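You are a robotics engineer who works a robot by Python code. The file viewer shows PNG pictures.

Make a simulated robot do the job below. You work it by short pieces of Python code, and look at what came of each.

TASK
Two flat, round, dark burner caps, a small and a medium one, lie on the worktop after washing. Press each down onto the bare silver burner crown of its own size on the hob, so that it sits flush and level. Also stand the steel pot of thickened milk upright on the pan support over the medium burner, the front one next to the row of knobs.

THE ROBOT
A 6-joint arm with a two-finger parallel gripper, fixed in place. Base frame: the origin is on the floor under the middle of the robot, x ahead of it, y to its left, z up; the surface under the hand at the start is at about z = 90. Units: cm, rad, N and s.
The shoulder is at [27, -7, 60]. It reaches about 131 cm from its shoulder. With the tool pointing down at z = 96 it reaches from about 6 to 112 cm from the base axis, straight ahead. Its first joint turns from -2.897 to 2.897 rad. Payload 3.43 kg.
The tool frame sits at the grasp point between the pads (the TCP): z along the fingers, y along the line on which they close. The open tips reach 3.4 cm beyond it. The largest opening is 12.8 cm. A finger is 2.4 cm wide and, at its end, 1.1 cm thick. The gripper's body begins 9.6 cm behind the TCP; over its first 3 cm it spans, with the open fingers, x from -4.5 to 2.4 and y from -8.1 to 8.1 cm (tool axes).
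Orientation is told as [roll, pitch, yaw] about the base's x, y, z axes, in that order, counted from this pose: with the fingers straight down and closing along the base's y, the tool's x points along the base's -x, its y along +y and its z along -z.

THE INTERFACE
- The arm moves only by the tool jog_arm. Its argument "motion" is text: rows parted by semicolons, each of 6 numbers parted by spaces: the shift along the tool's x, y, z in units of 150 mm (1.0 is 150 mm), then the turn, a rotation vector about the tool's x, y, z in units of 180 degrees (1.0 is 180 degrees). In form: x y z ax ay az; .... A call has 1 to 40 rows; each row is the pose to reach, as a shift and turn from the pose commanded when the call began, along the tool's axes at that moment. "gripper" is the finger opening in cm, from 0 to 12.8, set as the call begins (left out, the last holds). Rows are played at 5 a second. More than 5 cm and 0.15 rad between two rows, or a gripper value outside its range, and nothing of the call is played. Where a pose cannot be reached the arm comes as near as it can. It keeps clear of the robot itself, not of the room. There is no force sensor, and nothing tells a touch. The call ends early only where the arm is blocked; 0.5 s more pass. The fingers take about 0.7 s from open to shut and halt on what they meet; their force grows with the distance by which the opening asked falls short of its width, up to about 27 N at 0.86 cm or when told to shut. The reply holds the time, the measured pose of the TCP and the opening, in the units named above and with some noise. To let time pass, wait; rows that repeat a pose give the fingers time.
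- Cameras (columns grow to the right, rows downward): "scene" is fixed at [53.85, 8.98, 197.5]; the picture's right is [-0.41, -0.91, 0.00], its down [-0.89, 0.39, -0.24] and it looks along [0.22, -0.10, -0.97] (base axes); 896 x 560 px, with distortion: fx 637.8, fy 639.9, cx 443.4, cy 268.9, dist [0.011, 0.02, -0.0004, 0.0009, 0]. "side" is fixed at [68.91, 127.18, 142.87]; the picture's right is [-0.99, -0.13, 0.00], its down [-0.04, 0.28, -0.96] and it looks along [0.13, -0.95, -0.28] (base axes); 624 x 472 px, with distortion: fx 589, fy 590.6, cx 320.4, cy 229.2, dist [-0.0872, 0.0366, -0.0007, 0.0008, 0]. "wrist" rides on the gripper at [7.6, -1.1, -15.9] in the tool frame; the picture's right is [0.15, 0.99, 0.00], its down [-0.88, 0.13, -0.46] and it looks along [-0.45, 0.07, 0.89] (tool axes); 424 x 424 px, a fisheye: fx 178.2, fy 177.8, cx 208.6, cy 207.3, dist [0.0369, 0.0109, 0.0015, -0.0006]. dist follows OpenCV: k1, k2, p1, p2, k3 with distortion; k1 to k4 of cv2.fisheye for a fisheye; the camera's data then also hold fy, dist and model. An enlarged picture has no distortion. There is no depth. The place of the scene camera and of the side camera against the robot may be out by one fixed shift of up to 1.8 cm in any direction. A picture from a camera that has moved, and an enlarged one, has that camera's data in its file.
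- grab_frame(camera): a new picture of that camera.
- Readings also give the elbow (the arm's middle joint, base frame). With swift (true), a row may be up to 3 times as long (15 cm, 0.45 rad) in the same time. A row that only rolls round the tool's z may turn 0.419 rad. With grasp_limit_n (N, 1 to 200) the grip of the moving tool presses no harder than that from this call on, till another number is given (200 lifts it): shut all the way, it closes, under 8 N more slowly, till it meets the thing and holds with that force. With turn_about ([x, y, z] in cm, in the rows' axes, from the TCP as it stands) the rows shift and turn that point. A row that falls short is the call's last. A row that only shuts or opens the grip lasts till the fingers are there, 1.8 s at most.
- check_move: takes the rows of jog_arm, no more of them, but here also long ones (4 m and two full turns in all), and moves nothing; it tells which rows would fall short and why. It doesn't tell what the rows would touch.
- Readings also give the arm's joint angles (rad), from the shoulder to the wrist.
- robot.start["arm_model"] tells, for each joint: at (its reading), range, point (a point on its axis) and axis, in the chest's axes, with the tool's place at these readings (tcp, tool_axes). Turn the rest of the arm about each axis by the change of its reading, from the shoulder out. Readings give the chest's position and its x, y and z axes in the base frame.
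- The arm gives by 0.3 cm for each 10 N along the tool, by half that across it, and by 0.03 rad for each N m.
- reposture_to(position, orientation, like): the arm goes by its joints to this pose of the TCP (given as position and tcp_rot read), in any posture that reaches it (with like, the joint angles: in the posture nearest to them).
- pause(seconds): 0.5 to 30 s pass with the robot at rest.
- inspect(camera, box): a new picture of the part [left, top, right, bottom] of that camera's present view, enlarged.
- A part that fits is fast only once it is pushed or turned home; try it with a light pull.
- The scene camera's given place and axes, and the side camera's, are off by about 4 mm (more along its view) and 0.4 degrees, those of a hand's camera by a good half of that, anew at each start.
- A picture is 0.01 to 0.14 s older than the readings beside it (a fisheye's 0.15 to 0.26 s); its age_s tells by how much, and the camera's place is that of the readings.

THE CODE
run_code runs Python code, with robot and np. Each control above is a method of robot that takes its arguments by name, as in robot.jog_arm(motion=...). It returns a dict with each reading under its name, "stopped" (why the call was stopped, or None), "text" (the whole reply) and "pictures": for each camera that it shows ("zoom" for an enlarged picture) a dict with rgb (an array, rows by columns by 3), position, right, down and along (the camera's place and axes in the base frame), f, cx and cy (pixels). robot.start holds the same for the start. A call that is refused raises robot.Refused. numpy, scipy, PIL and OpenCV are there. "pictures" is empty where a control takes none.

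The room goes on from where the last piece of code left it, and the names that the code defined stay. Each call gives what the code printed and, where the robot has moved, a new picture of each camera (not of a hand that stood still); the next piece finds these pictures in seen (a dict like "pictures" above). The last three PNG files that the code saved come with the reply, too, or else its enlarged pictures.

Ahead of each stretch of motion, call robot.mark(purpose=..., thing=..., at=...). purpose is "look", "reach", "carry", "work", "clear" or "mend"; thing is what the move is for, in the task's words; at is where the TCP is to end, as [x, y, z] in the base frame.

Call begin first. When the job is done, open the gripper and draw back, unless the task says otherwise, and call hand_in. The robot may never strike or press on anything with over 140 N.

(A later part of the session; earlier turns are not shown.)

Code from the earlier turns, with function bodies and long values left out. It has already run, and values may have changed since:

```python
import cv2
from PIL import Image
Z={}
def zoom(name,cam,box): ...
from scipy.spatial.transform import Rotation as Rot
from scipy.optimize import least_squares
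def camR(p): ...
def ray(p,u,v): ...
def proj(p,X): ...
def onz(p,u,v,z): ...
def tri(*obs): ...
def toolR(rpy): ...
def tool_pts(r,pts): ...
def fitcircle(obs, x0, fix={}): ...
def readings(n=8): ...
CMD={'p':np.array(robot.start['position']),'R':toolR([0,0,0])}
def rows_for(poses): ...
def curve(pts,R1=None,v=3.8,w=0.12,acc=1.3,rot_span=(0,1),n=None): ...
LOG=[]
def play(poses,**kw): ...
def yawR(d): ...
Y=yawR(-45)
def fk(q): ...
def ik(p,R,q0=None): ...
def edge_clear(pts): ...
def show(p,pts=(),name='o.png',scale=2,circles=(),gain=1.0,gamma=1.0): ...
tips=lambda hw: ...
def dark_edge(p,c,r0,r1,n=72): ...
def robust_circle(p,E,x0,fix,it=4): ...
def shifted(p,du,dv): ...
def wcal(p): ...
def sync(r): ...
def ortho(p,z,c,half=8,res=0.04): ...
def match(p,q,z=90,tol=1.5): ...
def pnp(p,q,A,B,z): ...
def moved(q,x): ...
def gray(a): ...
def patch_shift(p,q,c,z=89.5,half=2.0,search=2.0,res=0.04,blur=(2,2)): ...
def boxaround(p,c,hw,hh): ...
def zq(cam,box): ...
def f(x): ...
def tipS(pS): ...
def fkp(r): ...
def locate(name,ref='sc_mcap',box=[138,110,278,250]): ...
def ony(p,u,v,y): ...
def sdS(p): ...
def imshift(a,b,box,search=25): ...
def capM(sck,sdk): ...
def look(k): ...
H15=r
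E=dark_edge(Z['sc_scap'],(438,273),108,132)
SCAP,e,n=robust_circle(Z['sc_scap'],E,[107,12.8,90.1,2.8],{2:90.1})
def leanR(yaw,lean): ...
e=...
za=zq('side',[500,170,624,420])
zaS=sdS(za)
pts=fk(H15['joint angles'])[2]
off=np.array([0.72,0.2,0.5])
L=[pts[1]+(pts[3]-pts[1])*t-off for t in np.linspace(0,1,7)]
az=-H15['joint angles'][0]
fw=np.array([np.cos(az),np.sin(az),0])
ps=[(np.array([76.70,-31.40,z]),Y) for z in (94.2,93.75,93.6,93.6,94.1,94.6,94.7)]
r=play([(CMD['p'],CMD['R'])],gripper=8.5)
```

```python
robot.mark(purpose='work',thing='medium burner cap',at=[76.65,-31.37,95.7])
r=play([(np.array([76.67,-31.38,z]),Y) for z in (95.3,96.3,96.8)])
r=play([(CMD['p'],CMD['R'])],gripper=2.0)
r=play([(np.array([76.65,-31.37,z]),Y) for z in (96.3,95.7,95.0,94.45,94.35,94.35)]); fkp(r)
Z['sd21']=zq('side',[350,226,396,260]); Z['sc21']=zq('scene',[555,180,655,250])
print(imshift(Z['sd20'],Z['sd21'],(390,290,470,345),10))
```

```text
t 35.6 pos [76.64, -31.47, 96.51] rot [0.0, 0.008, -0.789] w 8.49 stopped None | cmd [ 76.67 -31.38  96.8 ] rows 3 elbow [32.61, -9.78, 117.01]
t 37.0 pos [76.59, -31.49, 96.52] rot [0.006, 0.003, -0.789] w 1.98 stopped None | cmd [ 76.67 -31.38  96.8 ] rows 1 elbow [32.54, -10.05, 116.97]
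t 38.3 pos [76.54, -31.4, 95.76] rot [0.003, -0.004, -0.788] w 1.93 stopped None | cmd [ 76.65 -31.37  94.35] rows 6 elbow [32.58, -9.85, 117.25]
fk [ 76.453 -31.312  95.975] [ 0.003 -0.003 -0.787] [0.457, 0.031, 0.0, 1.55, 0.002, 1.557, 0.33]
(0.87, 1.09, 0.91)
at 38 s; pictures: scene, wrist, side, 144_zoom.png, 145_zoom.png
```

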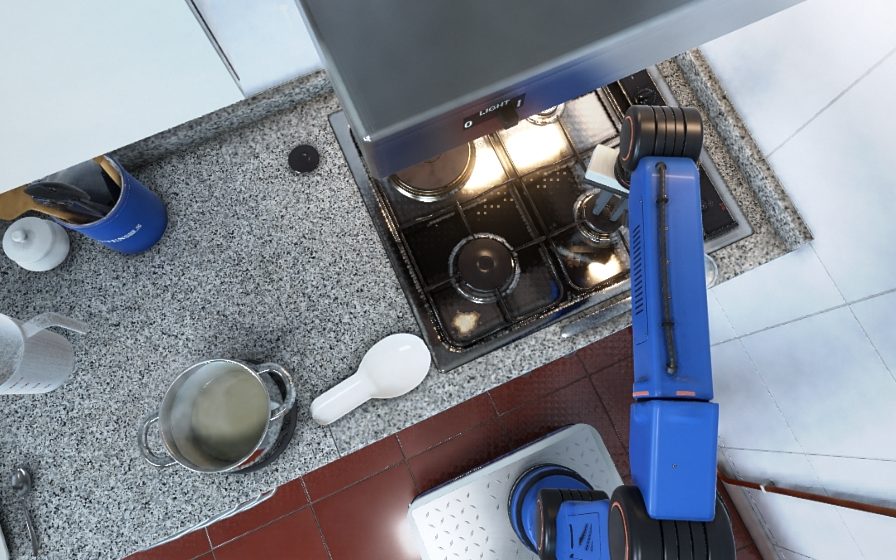

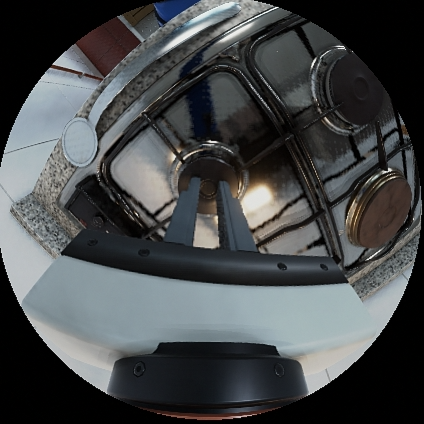

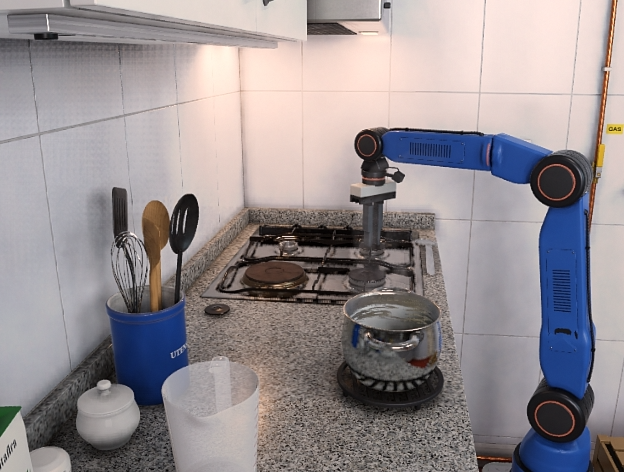

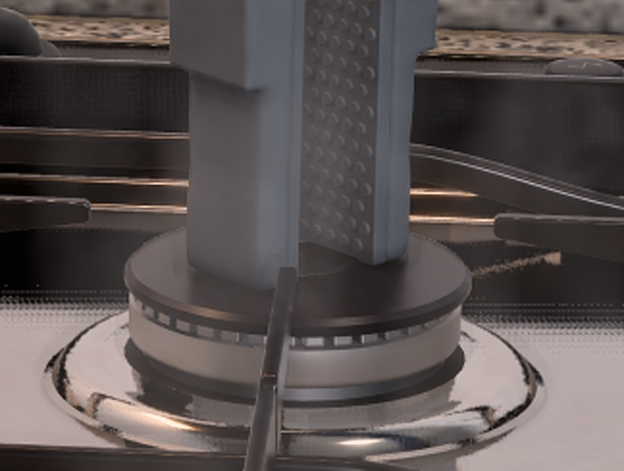

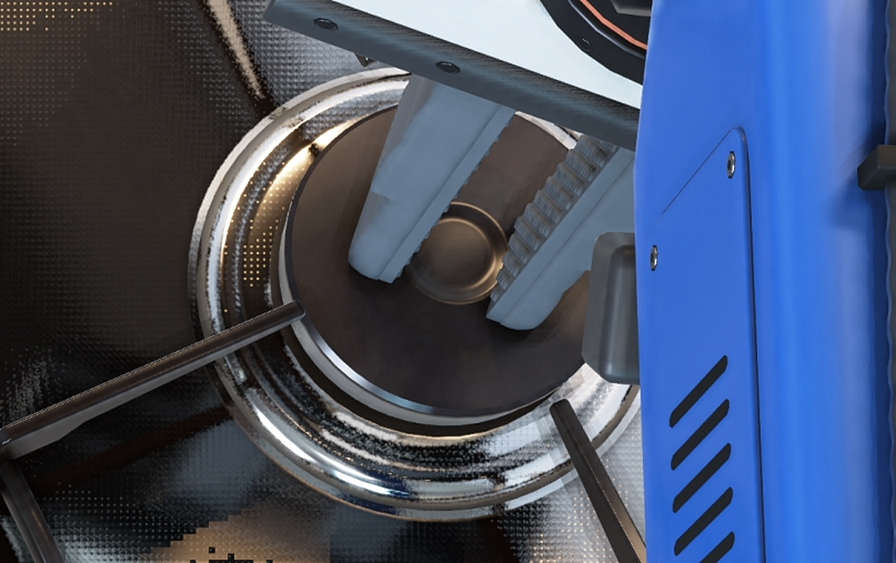

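```python
RS=leanR(0,9)
hov=np.array([108.4,12.85,93.0])-3.4*RS[:,2]
save=dict(CMD); CMD['p']=np.array([76.65,-31.37,96.3])
ps=curve([[76.65,-31.37,102],[92,-10,102.5],[hov[0]-0.5,hov[1]-0.7,100.3],hov],RS,rot_span=(0.1,0.85))
CMD.update(save); ps=[(np.array([76.65,-31.37,96.3]),Y)]+ps
def audit(ps):
    q=np.array(LOG[-1]['joint angles'])
    for p,R in ps:
        q,e=ik(p,R,q); print(p,'tip z %.1f'%(p+3.4*R[:,2])[2],'edge %.1f'%(edge_clear(fk(q)[2])-0.6),'q5 %.2f'%q[5],round(e,2))
audit(ps); print(robot.check_move(motion=rows_for(ps))['text'])
robot.mark(purpose='reach',thing='small burner cap',at=[107.9,12.85,93.6])
r=play(ps+[ps[-1]],gripper=8.2); H20=r; fkp(r)
w20S=locate('w20','sc_scap')
zoom('sd22','side',[190,280,250,330])
```

```text
[ 76.65 -31.37  96.3 ] tip z 92.9 edge 26.9 q5 1.57 0.0
[ 76.672 -31.339  96.901] tip z 93.5 edge 26.9 q5 1.58 0.0
[ 77.035 -30.834  98.58 ] tip z 95.2 edge 26.7 q5 1.62 0.0
[ 78.373 -28.971 100.478] tip z 97.1 edge 26.2 q5 1.66 0.0
[ 80.397 -26.154 101.604] tip z 98.2 edge 25.6 q5 1.68 0.0
[ 82.509 -23.213 102.1  ] tip z 98.7 edge 24.9 q5 1.68 0.0
[ 84.641 -20.245 102.26 ] tip z 98.9 edge 24.2 q5 1.67 0.0
[ 86.77  -17.271 102.295] tip z 98.9 edge 23.4 q5 1.66 0.0
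[ 88.893 -14.293 102.279] tip z 98.9 edge 22.5 q5 1.65 0.0
[ 91.008 -11.309 102.212] tip z 98.8 edge 21.5 q5 1.64 0.0
[ 93.116  -8.323 102.094] tip z 98.7 edge 20.3 q5 1.63 0.0
[ 95.216  -5.333 101.926] tip z 98.5 edge 19.1 q5 1.63 0.0
[ 97.308  -2.34  101.708] tip z 98.3 edge 17.7 q5 1.62 0.0
[ 99.392   0.654 101.441] tip z 98.1 edge 16.2 q5 1.62 0.0
[101.467   3.645 101.086] tip z 97.7 edge 14.4 q5 1.62 0.0
[103.528   6.613 100.526] tip z 97.2 edge 12.5 q5 1.63 0.0
[105.545   9.518  99.606] tip z 96.2 edge 10.4 q5 1.65 0.0
[107.08   11.723  98.272] tip z 94.9 edge 8.8 q5 1.65 0.0
[107.755  12.69   96.926] tip z 93.6 edge 8.3 q5 1.63 0.0
[107.868  12.85   96.358] tip z 93.0 edge 8.4 q5 1.61 0.0
every row is in reach
t 43.4 pos [108.2, 12.62, 96.19] rot [0.007, -0.157, -0.006] w 8.18 stopped None | cmd [107.868  12.85   96.358] rows 21 elbow [58.78, 1.01, 107.67]
fk [107.877  12.739  96.468] [ 0.005 -0.157 -0.006] [-0.25, 0.524, 0.0, 0.85, -0.035, 1.614, 0.251]
w20 1981 [-0.123  0.443 -0.576 -0.005 -0.     0.   ] 0.19 tip S [107.925  12.99   92.588]
sd22 {'position': array([ 68.91, 127.18, 142.87]), 'right': array([-0.991, -0.132,  0.   ]), 'down': array([-0.037,  0.28 , -0.959]), 'along': array([ 0.127, -0.951, -0.282]), 'f': 5494.7, 'cx': 1253.9, 'cy': -473.7, 'age_s': 0.12, 'rgb': (471, 624, 3)}
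at 43 s; pictures: scene, wrist, side, 149_zoom.png, 150_zoom.png
```

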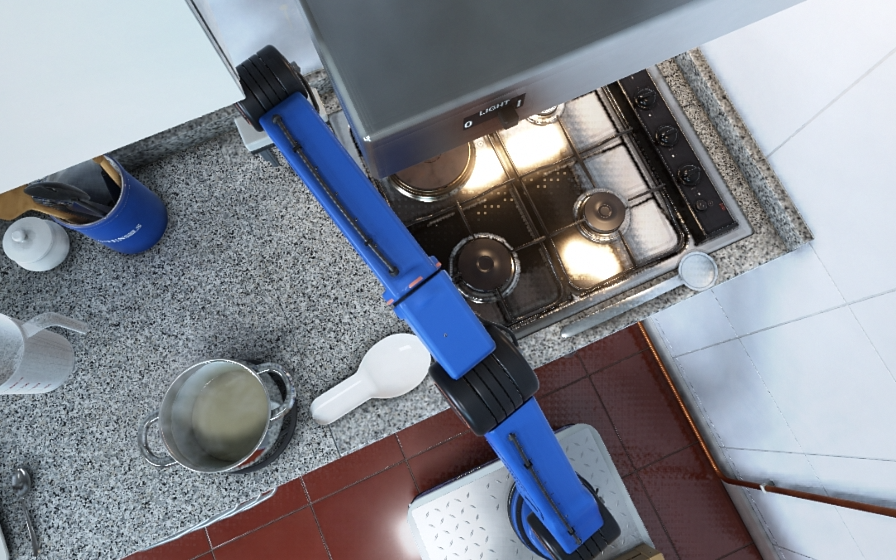

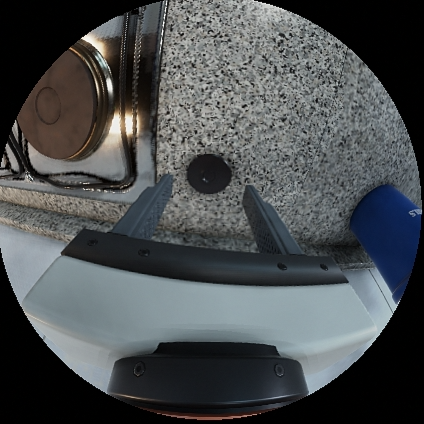

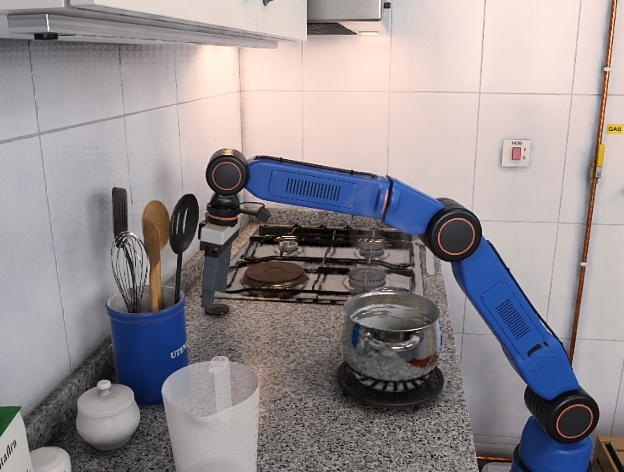

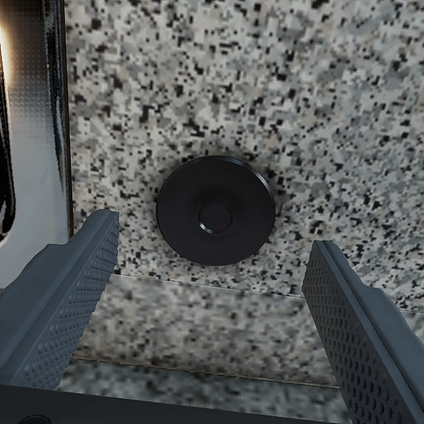

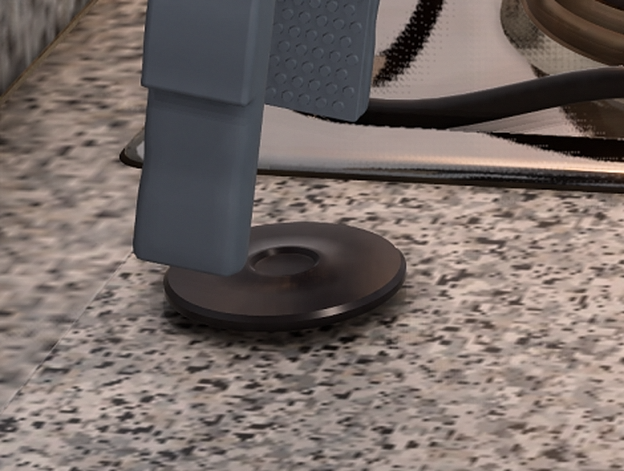

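```python
s22=sdS(Z['sd22'])
print('near tip',ony(s22,190,267,18.15),'far tip',ony(s22,356,123,12.95-4.2))
E=dark_edge(Z['w20'],(216,210),48,66); print(robust_circle(w20S,E,[107,12.8,90.1,2.8],{2:90.1}))
tgt=CMD['p']+np.array([-0.19,-0.06,-2.8])
robot.mark(purpose='reach',thing='small burner cap',at=list(np.round(tgt,2)))
ps=curve([tgt],RS,acc=0.45)
r=play(ps+[ps[-1]]); G20=r; fkp(r)
w21S=locate('w21','sc_scap')
zoom('sd23','side',[190,285,244,330])
```

```text
near tip [107.84   18.15   92.477] far tip [106.843   8.75   92.149]
(array([107.409,  12.872,  90.1  ,   2.783]), np.float64(0.0398594409747924), 44)
t 44.7 pos [107.72, 12.56, 93.58] rot [0.002, -0.16, -0.003] w 8.19 stopped None | cmd [107.678  12.79   93.558] rows 6 elbow [57.08, 0.34, 108.4]
fk [107.568  12.53   93.82 ] [ 0.    -0.162 -0.003] [-0.25, 0.496, 0.0, 0.953, -0.04, 1.536, 0.251]
w21 1640 [-0.143  0.181 -0.523 -0.003  0.003 -0.002] 0.21 tip S [107.669  12.598  89.961]
sd23 {'position': array([ 68.91, 127.18, 142.87]), 'right': array([-0.991, -0.132,  0.   ]), 'down': array([-0.037,  0.28 , -0.959]), 'along': array([ 0.127, -0.951, -0.282]), 'f': 6104.1, 'cx': 1389.3, 'cy': -578.4, 'age_s': 0.121, 'rgb': (471, 624, 3)}
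at 45 s; pictures: scene, wrist, side, 153_zoom.png, 154_zoom.png
```

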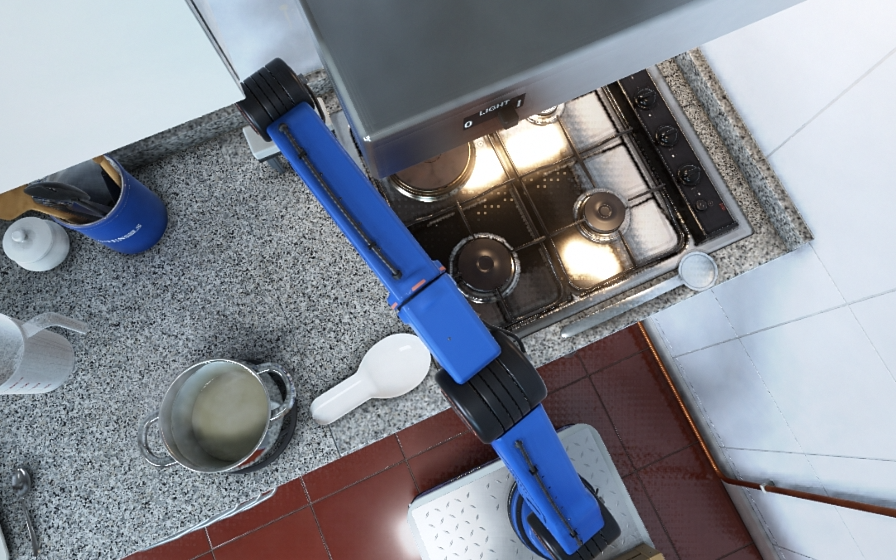

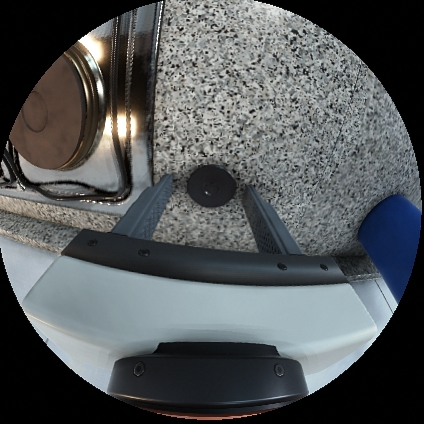

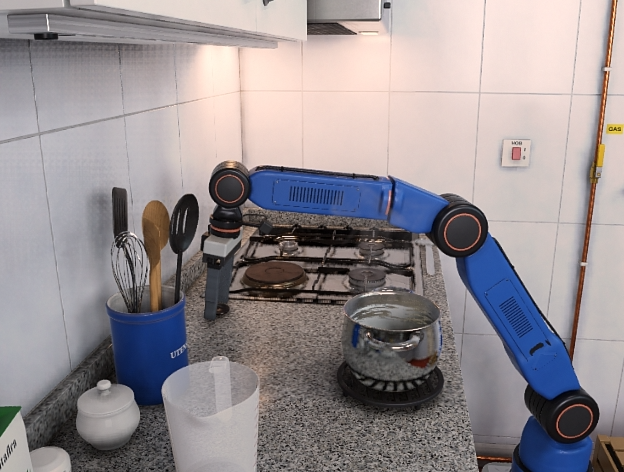

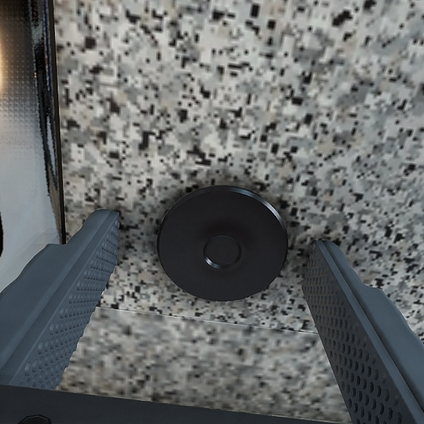

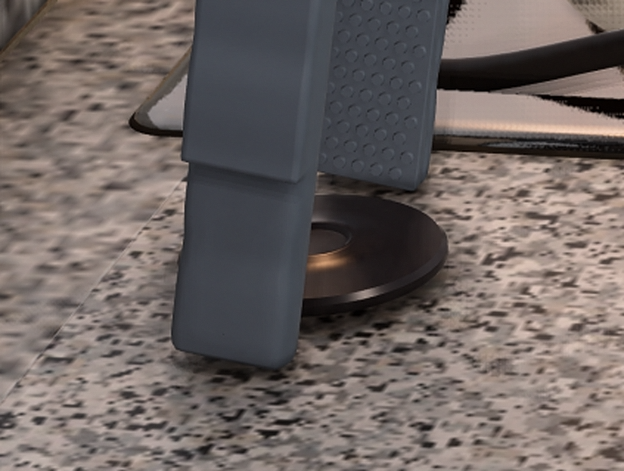

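```python
s23=sdS(Z['sd23'])
print('near tip centre',ony(s23,232,360,17.76),'low corner',ony(s23,280,369,17.76),'far low corner',ony(s23,412,191,12.56-4.2))
print('rim bottom',fitcircle([(s23,[(330,315),(370,309),(410,294),(435,277)])],[107.4,12.87,89.9,2.8],{0:107.4,1:12.87,3:2.8}))
print('rim top',fitcircle([(s23,[(330,300),(370,291),(410,276),(432,258),(400,203),(350,195)])],[107.4,12.87,89.9,2.7],{0:107.4,1:12.87}))
show(Z['sd23'],[],'b.png',gamma=0.6)
```

```text
near tip centre [107.614  17.76   89.769] low corner [106.611  17.76   89.629] far low corner [106.642   8.36   89.502]
rim bottom (array([107.4  ,  12.87 ,  89.791,   2.8  ]), np.float64(0.015505223075707768))
rim top (array([107.4  ,  12.87 ,  90.13 ,   2.699]), np.float64(0.026764929034518235))
at 45 s; pictures: b.png
```

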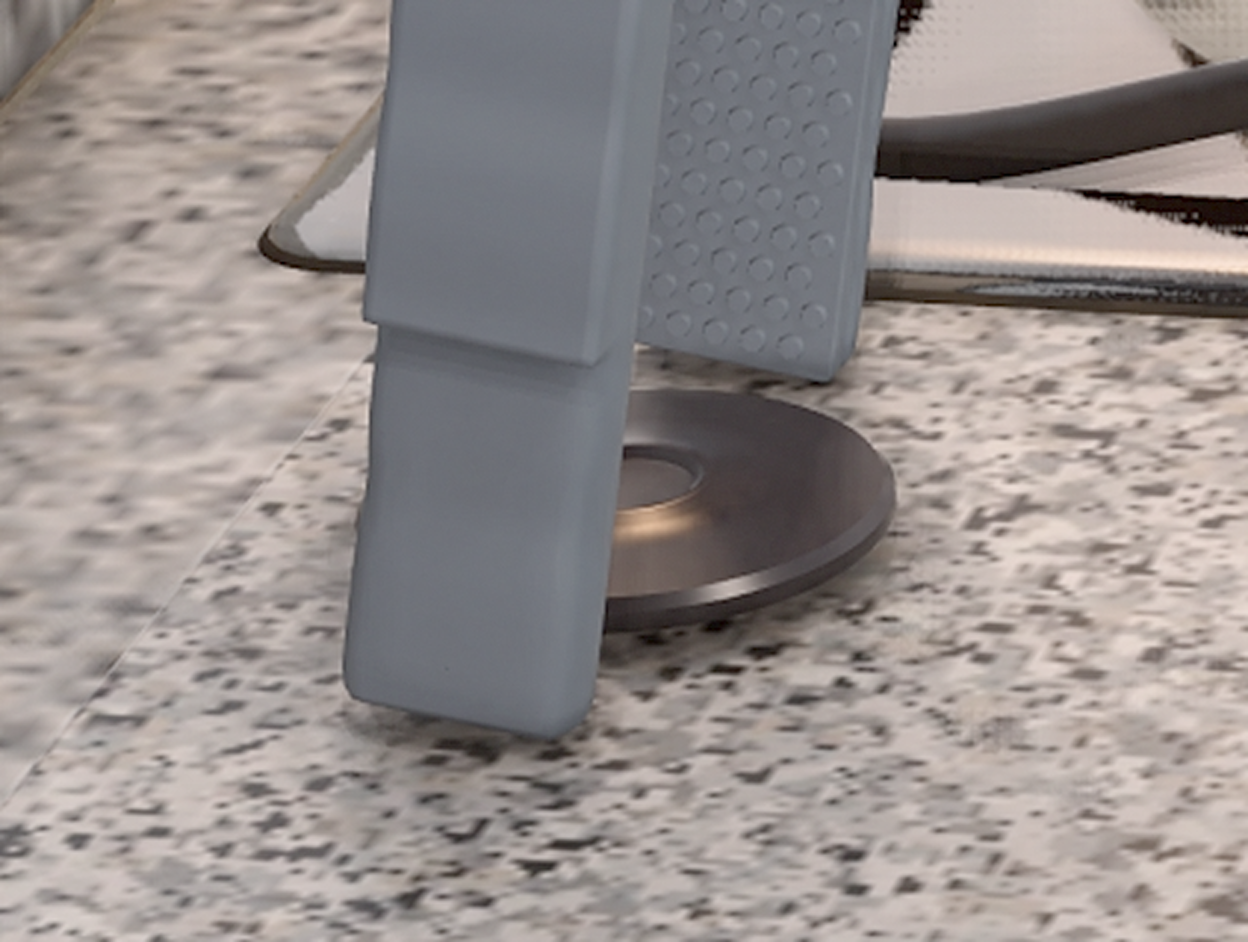

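```python
r=play([(CMD['p']+np.array([0,0.1,0]),CMD['R'])]*2,gripper=4.4); G21=r; fkp(r)
w22S=locate('w22','sc_scap')
zoom('sd24','side',[190,285,244,330])
Z['w22z']=zq('wrist',[172,150,246,224])
```

```text
t 45.7 pos [107.74, 12.64, 93.6] rot [0.0, -0.154, -0.003] w 5.44 stopped None | cmd [107.678  12.89   93.558] rows 2 elbow [57.48, 0.71, 108.15]
fk [107.457  12.639  93.915] [ 0.001 -0.157 -0.002] [-0.251, 0.497, 0.0, 0.949, -0.038, 1.543, 0.251]
w22 1646 [-0.167  0.174 -0.597 -0.006  0.002 -0.   ] 0.2 tip S [107.511  12.713  89.934]
sd24 {'position': array([ 68.91, 127.18, 142.87]), 'right': array([-0.991, -0.132,  0.   ]), 'down': array([-0.037,  0.28 , -0.959]), 'along': array([ 0.127, -0.951, -0.282]), 'f': 6104.1, 'cx': 1389.3, 'cy': -578.4, 'age_s': 0.121, 'rgb': (471, 624, 3)}
at 46 s; pictures: scene, wrist, side, 157_zoom.png, 158_zoom.png, 159_zoom.png
```

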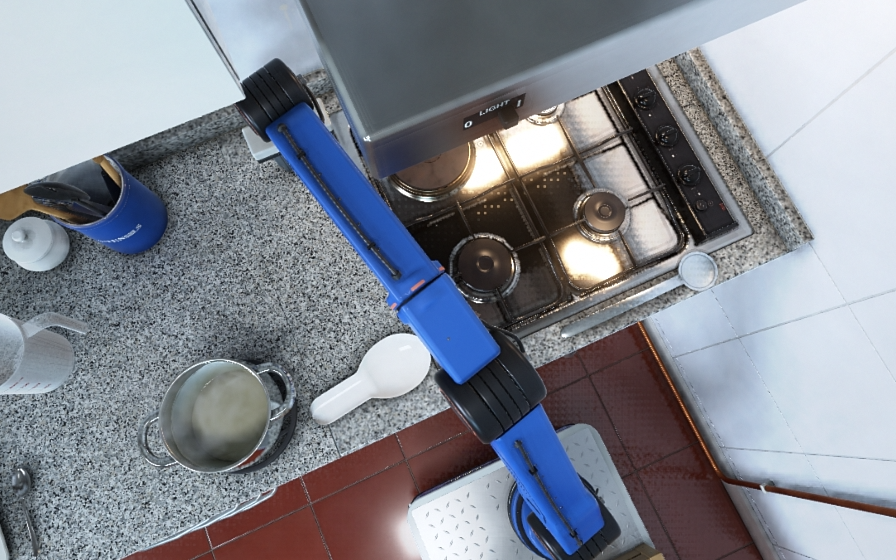

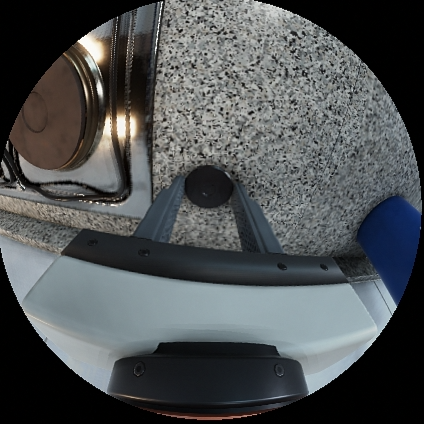

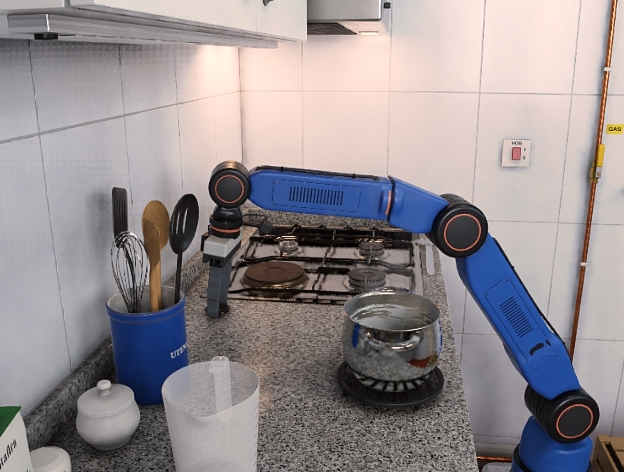

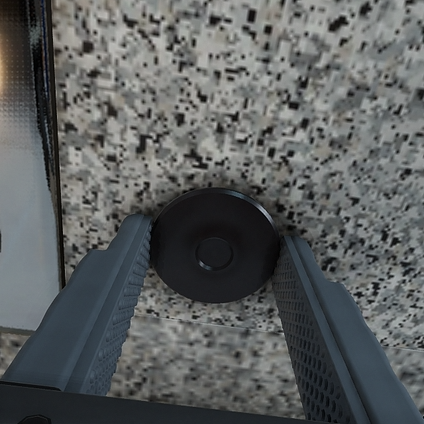

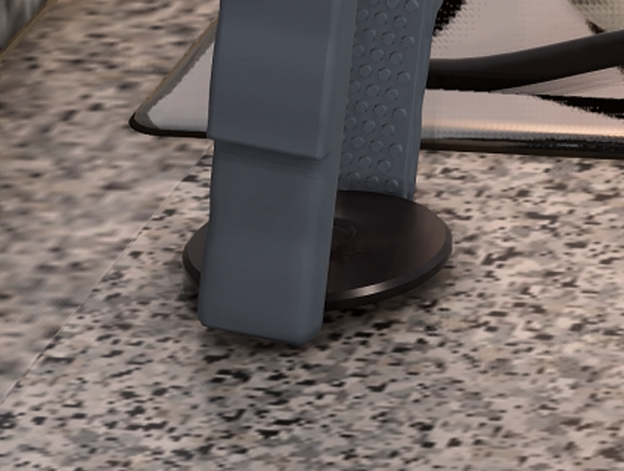

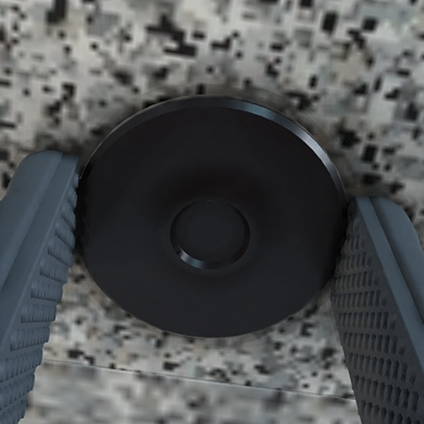

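```python
w22zS=dict(Z['w22z']); 
for k in ('position','right','down','along'): w22zS[k]=w22S[k]
capout=[(110,131),(160,102),(215,95),(270,109),(320,150),(342,190),(330,272),(290,312),(240,334),(190,336),(140,319),(100,285),(80,243),(86,168)]
cs,e=fitcircle([(w22zS,capout)],[107.4,12.7,89.97,2.8],{2:89.97}); print('cap',cs,e,'dimple',onz(w22zS,209,234,90.31))
CAPC=camR(w22S)@(onz(w22zS,209,234,90.31)-w22S['position']); print('dimple in cam',CAPC)
mbase=[(188,285),(210,190),(280,105),(400,66),(520,86),(620,165),(666,290),(640,400),(560,485),(440,519),(320,495),(230,410)]
for z in (89.7,89.9,90.1): print('mbase',fitcircle([(Z['sc_mcrown'],mbase)],[76,-31.8,z,5.3],{2:z}))
sbase=[(290,313),(350,355),(440,372),(530,349),(600,281),(622,200)]
for z in (89.7,89.9,90.1): print('sbase',fitcircle([(Z['sc_scrown'],sbase)],[99.5,-31.8,z,4.3],{2:z}))
ss=sdS(Z['sd_scrown'])
print([ (y,ony(ss,319,174.5,y)) for y in (-31.9,-31.8,-31.7)])
print('fingers small',tri((Z['sc_scrown'],547,283),(ss,493,121)),'medium',[tri((Z['sc_mcrown'],*a),(sdS(Z['sd_mcrown']),*b))[0] for a,b in [((371,58),(151,142)),((560,403),(487,155)),((300,306),(314,197)),((636,160),(332,100))]])
zoom('sd_sc2','side',[266,230,310,263])
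zoom('sc_mfin','scene',[555,180,655,250])
zoom('sd_mfin','side',[350,226,396,260])
```

```text
cap [107.408  12.69   89.97    2.802] 0.030314487781028014 dimple [107.411  12.696  90.31 ]
dimple in cam [-0.005 -1.953 19.859]
mbase (array([ 75.825, -31.672,  89.7  ,   5.264]), np.float64(0.05472026069194036))
mbase (array([ 75.784, -31.596,  89.9  ,   5.254]), np.float64(0.05461873887247456))
mbase (array([ 75.743, -31.521,  90.1  ,   5.244]), np.float64(0.054517217053010304))
sbase (array([ 99.706, -31.57 ,  89.7  ,   4.443]), np.float64(0.015451846867238127))
sbase (array([ 99.621, -31.495,  89.9  ,   4.434]), np.float64(0.015423179247815081))
sbase (array([ 99.536, -31.42 ,  90.1  ,   4.426]), np.float64(0.01539451162840034))
[(-31.9, array([ 99.907, -31.9  ,  91.282])), (-31.8, array([ 99.887, -31.8  ,  91.314])), (-31.7, array([ 99.867, -31.7  ,  91.346]))]
fingers small (array([ 95.311, -31.812,  92.944]), [0.02, 0.02]) medium [array([ 80.306, -31.766,  92.968]), array([ 71.765, -31.879,  92.908]), array([ 75.931, -27.811,  92.926]), array([ 75.91 , -35.887,  93.001])]
sd_sc2 {'position': array([ 68.91, 127.18, 142.87]), 'right': array([-0.991, -0.132,  0.   ]), 'down': array([-0.037,  0.28 , -0.959]), 'along': array([ 0.127, -0.951, -0.282]), 'f': 8350.7, 'cx': 771.7, 'cy': -9.3, 'age_s': 0.121, 'rgb': (471, 624, 3)}
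sc_mfin {'position': array([ 53.85,   8.98, 197.5 ]), 'right': array([-0.406, -0.914,  0.   ]), 'down': array([-0.886,  0.394, -0.242]), 'along': array([ 0.222, -0.099, -0.97 ]), 'f': 5149.6, 'cx': -854.1, 'cy': 714.4, 'age_s': 0.121, 'rgb': (563, 896, 3)}
sd_mfin {'position': array([ 68.91, 127.18, 142.87]), 'right': array([-0.991, -0.132,  0.   ]), 'down': array([-0.037,  0.28 , -0.959]), 'along': array([ 0.127, -0.951, -0.282]), 'f': 7964.0, 'cx': -399.9, 'cy': 48.8, 'age_s': 0.121, 'rgb': (471, 624, 3)}
at 46 s; pictures: 161_zoom.png, 162_zoom.png, 163_zoom.png
```

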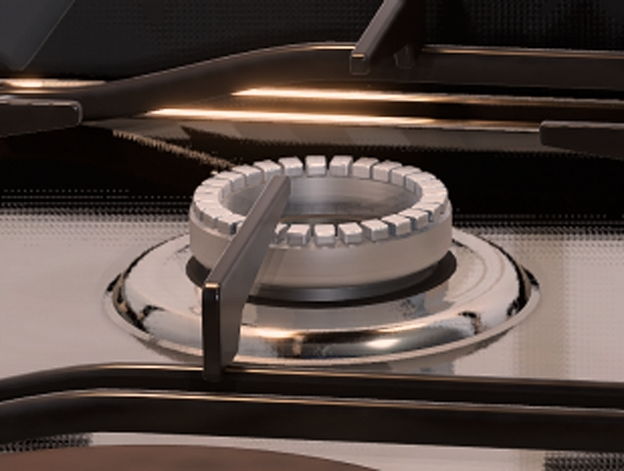

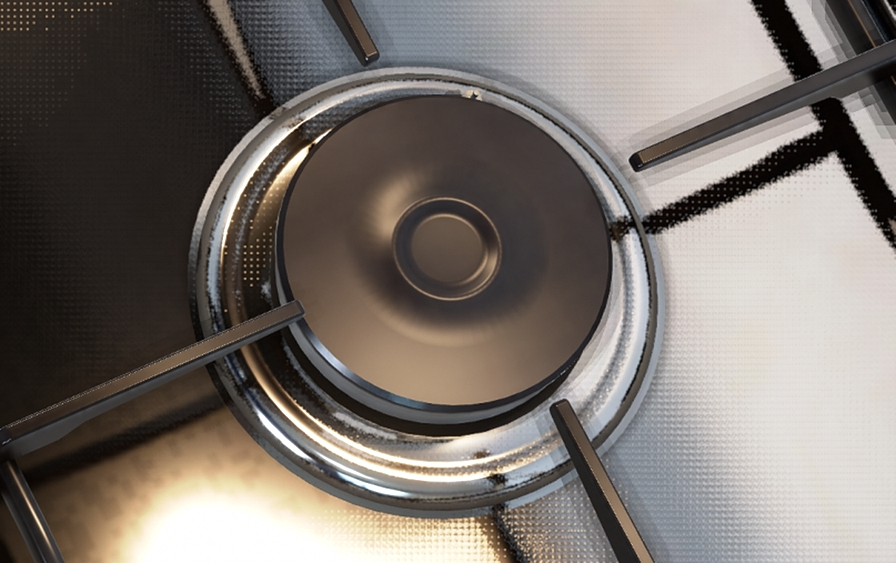

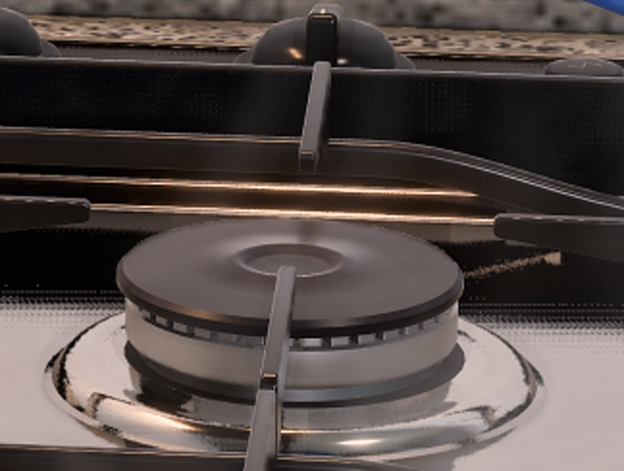

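```python
print('medium cap',tri((Z['sc_mfin'],446.5,248),(sdS(Z['sd_mfin']),290,259.5)))
RC=leanR(-45,8.85)
ps=curve([[107.2,12.6,97.5],[103.5,6,101.5],[100.4,-24,101.5],[100.22,-30.97,101],[100.22,-30.97,98.6]],RC,rot_span=(0.15,0.85))
audit(ps); print(robot.check_move(motion=rows_for(ps))['text'])
robot.mark(purpose='carry',thing='small burner cap',at=[100.22,-30.97,95.3])
r=play(ps+[ps[-1]]); H21=r; fkp(r)
Z['w23']=zq('wrist',[172,135,246,209])
Z['w23w']=zq('wrist',[148,110,268,230])
zoom('sd25','side',[262,220,314,262])
```

```text
medium cap (array([ 76.048, -31.668,  91.905]), [0.0, 0.0])
[107.6    12.831  94.132] tip z 90.8 edge 9.3 q5 1.55 0.0
[107.256  12.43   95.791] tip z 92.4 edge 9.3 q5 1.59 0.0
[106.334  11.005  98.13 ] tip z 94.8 edge 9.8 q5 1.63 0.0
[104.899   8.309  99.963] tip z 96.6 edge 11.1 q5 1.64 0.0
[103.951   4.941 100.757] tip z 97.4 edge 12.2 q5 1.64 0.0
[103.288   1.431 101.156] tip z 97.8 edge 13.0 q5 1.64 0.0
[102.759  -2.118 101.37 ] tip z 98.0 edge 13.6 q5 1.64 0.0
[102.313  -5.684 101.473] tip z 98.1 edge 14.1 q5 1.64 0.0
[101.923  -9.258 101.5  ] tip z 98.1 edge 14.3 q5 1.64 0.0
[101.559 -12.835 101.495] tip z 98.1 edge 14.4 q5 1.64 0.0
[101.205 -16.413 101.481] tip z 98.1 edge 14.4 q5 1.64 0.0
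[100.867 -19.992 101.451] tip z 98.1 edge 14.2 q5 1.65 0.0
[100.557 -23.574 101.396] tip z 98.0 edge 14.0 q5 1.65 0.0
[100.321 -27.154 101.272] tip z 97.9 edge 13.6 q5 1.66 0.0
[100.247 -29.943 100.572] tip z 97.2 edge 13.4 q5 1.64 0.0
[100.221 -30.913  99.178] tip z 95.8 edge 13.6 q5 1.61 0.0
[100.22 -30.97  98.6 ] tip z 95.2 edge 13.7 q5 1.60 0.0
every row is in reach
t 50.3 pos [100.31, -31.1, 98.63] rot [0.003, -0.152, -0.785] w 5.44 stopped None | cmd [100.22 -30.97  98.6 ] rows 18 elbow [52.08, -14.83, 110.94]
fk [ 99.983 -31.054  99.005] [ 0.003 -0.155 -0.785] [0.295, 0.394, 0.0, 1.007, -0.07, 1.602, 0.482]
sd25 {'position': array([ 68.91, 127.18, 142.87]), 'right': array([-0.991, -0.132,  0.   ]), 'down': array([-0.037,  0.28 , -0.959]), 'along': array([ 0.127, -0.951, -0.282]), 'f': 6627.3, 'cx': 676.8, 'cy': 102.8, 'age_s': 0.105, 'rgb': (471, 624, 3)}
at 50 s; pictures: scene, wrist, side, 166_zoom.png, 167_zoom.png, 168_zoom.png
```

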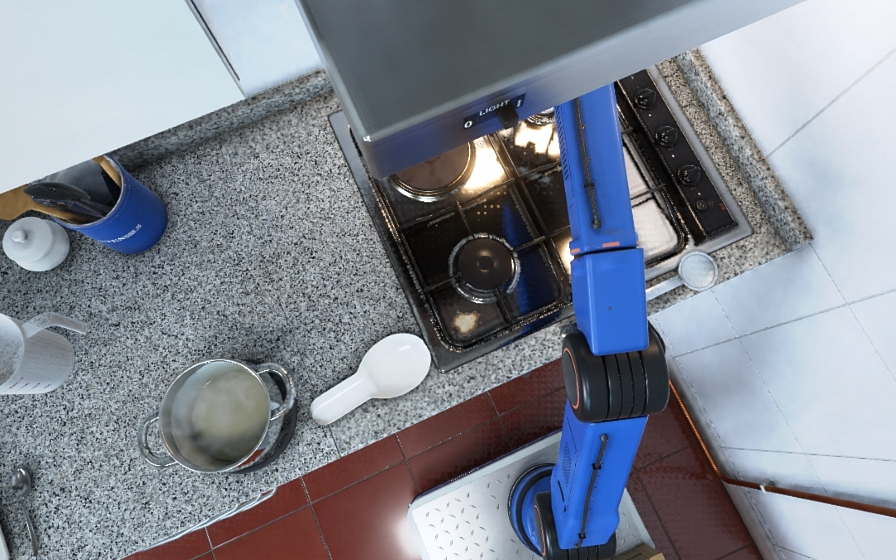

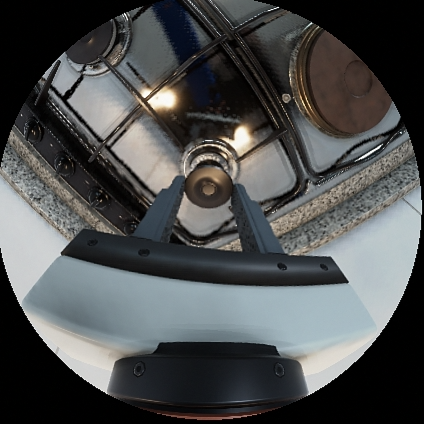

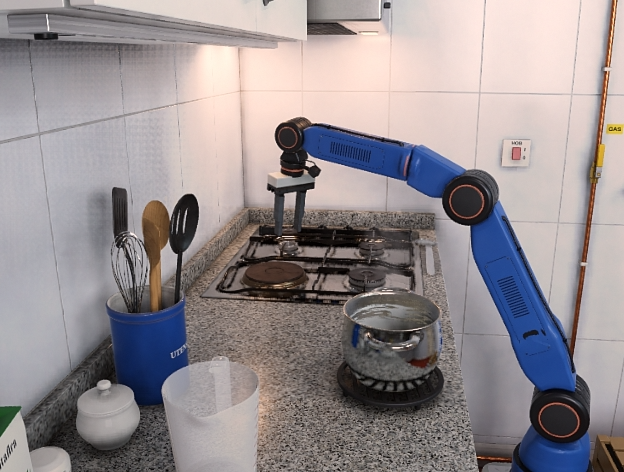

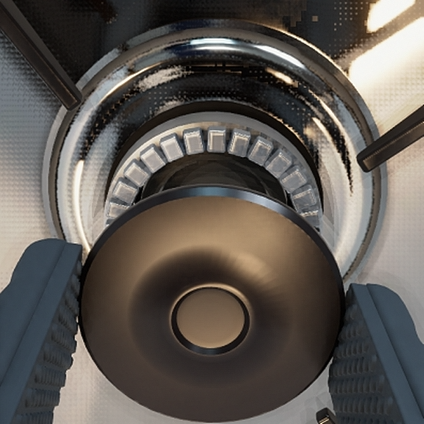

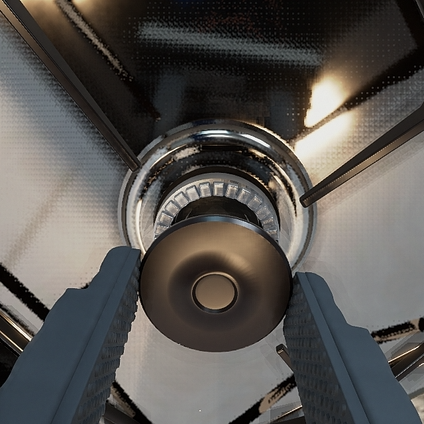

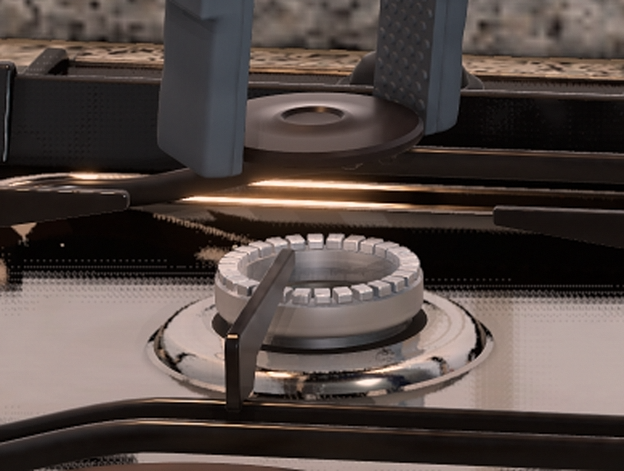

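```python
Z['w23c']=zq('wrist',[184,146,234,196])
show(Z['w23c'],[],'a.png',scale=3,gamma=0.8)
Z['sd25b']=zq('side',[270,224,310,254])
show(Z['sd25b'],[],'b.png',scale=2,gamma=0.8)
```

```text
at 50 s; pictures: a.png, b.png
```

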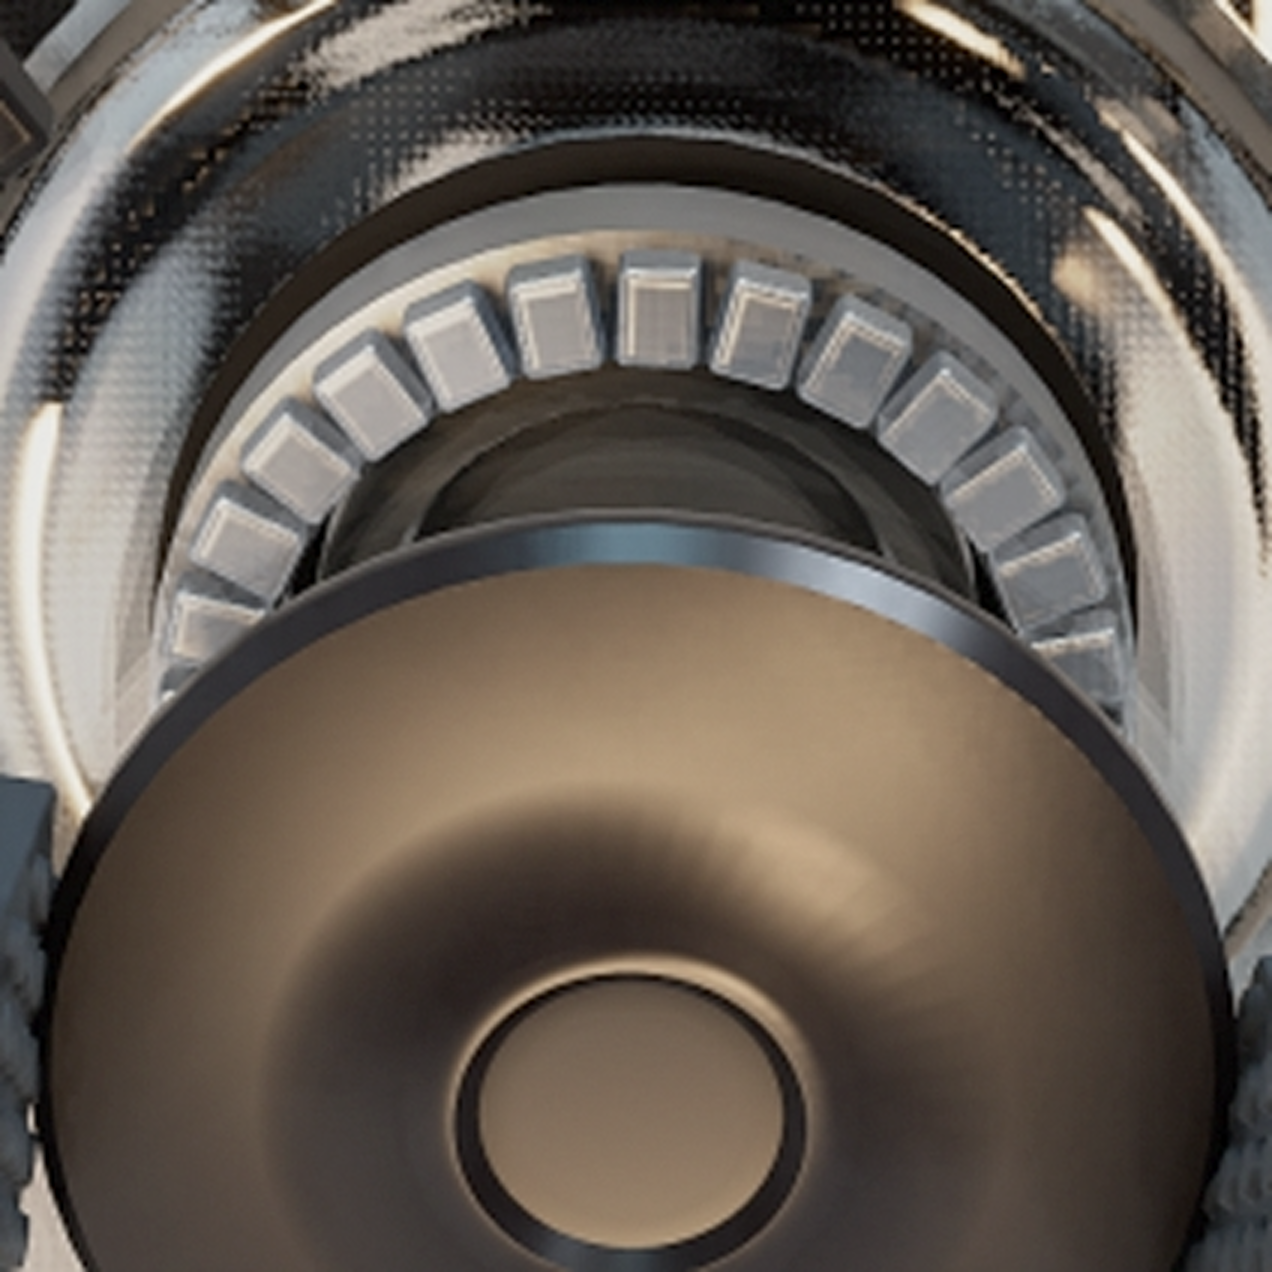

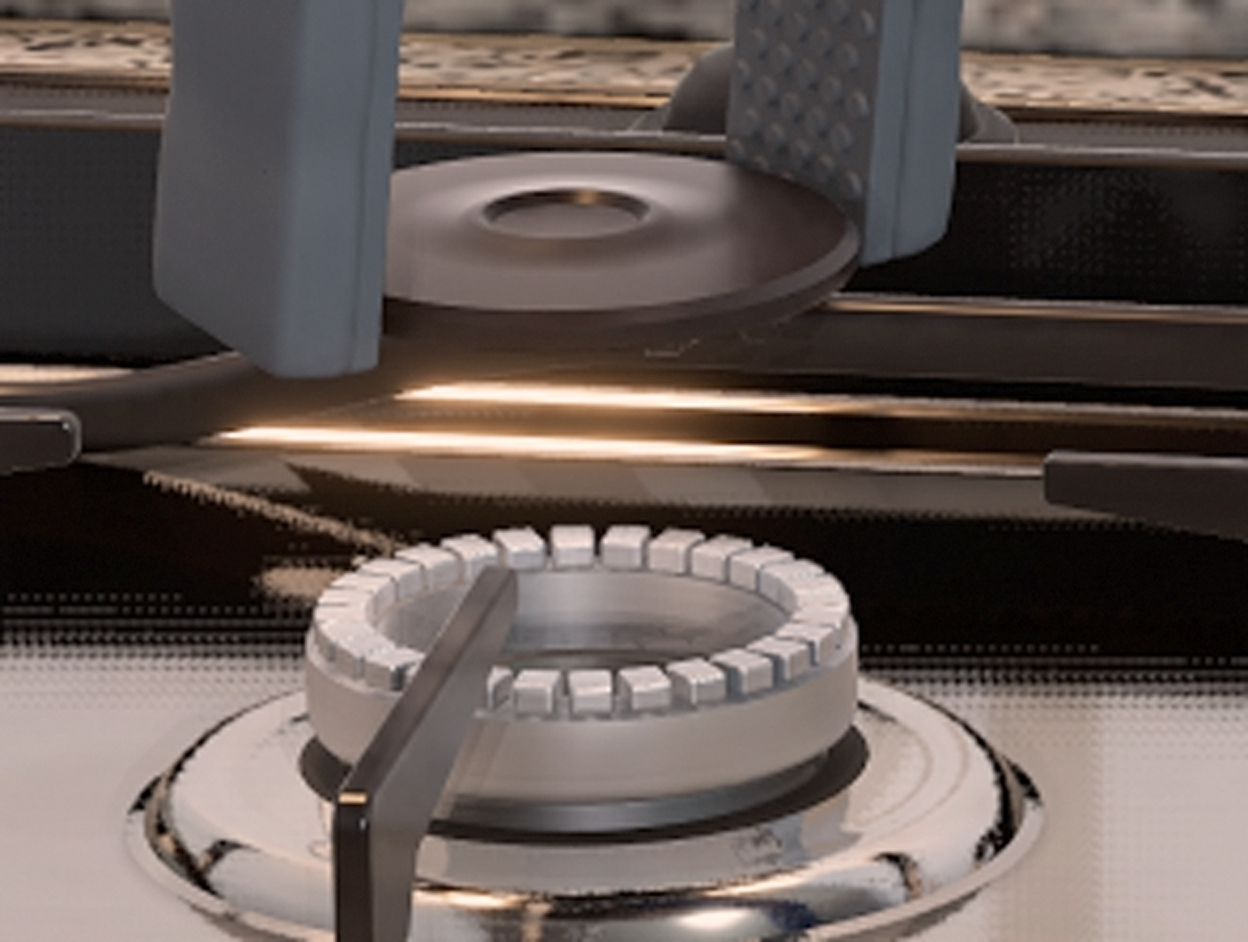

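```python
def dn(pts,s): return (np.array(pts,float)+.5)/s-.5
teeth=dn([(243,548),(300,470),(373,403),(461,352),(558,324),(660,320),(762,332),(857,372),(939,428),(1005,498),(1052,582)],3)
dim_w=dn([630,1126],3); dim_s=dn([567.5,213.5],2); cr_s=dn([582.5,605.5],2)
wc=moved(Z['w23c'],[0,0,0,*(Rot.from_euler('z',-45,degrees=True).apply([-0.004,0.002,0]))]); sb=sdS(Z['sd25b'])
o,d=ray(wc,*dim_w); print('dimple dir',camR(wc)@d*np.linalg.norm(CAPC),'was',CAPC)
D=o+d*np.linalg.norm(CAPC)            # dimple in the wrist frame
CS=ony(sb,*cr_s,-31.75); print('crown S',CS, 'teeth outer r',(851-314)/2/2/sb['f']*((CS-sb['position'])@sb['along']))
def solve(N=None,rfix=None):
    def f(x):
        off=x[:3]; r_,ph,st=x[3:6]
        if N: st=np.sign(st)*2*np.pi/N
        a=ph+st*np.arange(len(teeth)); C=D+off
        T=np.c_[C[0]+r_*np.cos(a),C[1]+r_*np.sin(a),np.full(len(a),C[2])]
        e=((proj(wc,T)-teeth)/wc['f']*23/0.015).ravel()
        return np.r_[e,(proj(sb,CS-off)[0]-dim_s)/sb['f']*170/0.015, 0 if rfix is None else (r_-rfix)/0.02]
    s=least_squares(f,[0,0,-3.8,2.3,np.radians(205),-0.24]); return s.x,np.sqrt(np.mean(s.fun**2))
print(solve()); x,_=solve(); print(2*np.pi/abs(x[5])); print(solve(N=26),solve(N=27),solve(N=28))
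```

```text
dimple dir [ 0.016 -1.94  19.859] was [-0.005 -1.953 19.859]
crown S [ 99.886 -31.75   91.332] teeth outer r 2.5979633275690888
(array([-0.075,  0.021, -3.95 ,  2.341,  3.586, -0.223]), np.float64(0.47078485792461483))
28.11931233291287
(array([-0.202,  0.138, -3.945,  2.212,  3.682, -0.24 ]), np.float64(2.5541953666287234)) (array([-0.141,  0.083, -3.948,  2.273,  3.635, -0.24 ]), np.float64(1.369919996887804)) (array([-0.082,  0.028, -3.95 ,  2.334,  3.592, -0.24 ]), np.float64(0.48928506513921843))
at 50 s; pictures: none, as the robot has not moved
```

```python
SOL=solve(N=28)[0]; wcref=wc; Dref=D
robot.mark(purpose='carry',thing='small burner cap',at=[100.14,-30.94,95.2])
ps=curve([[100.14,-30.94,97.5],[100.14,-30.94,95.85]],RC,acc=0.5)
r=play(ps+[ps[-1]]*2); H22=r; fkp(r)
Z['w24']=zq('wrist',[162,130,256,224])
Z['sd26']=zq('side',[270,228,310,258])
show(Z['w24'],[],'a.png',scale=3,gamma=0.8)
show(Z['sd26'],[],'b.png',scale=2,gamma=0.8)
```

```text
t 51.8 pos [100.15, -31.16, 95.61] rot [0.003, -0.152, -0.785] w 5.44 stopped None | cmd [100.14 -30.94  95.85] rows 7 elbow [51.35, -14.62, 111.46]
fk [ 99.951 -31.044  95.849] [ 0.001 -0.153 -0.782] [0.295, 0.379, 0.0, 1.096, -0.07, 1.531, 0.485]
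at 52 s; pictures: scene, wrist, side, a.png, b.png
```

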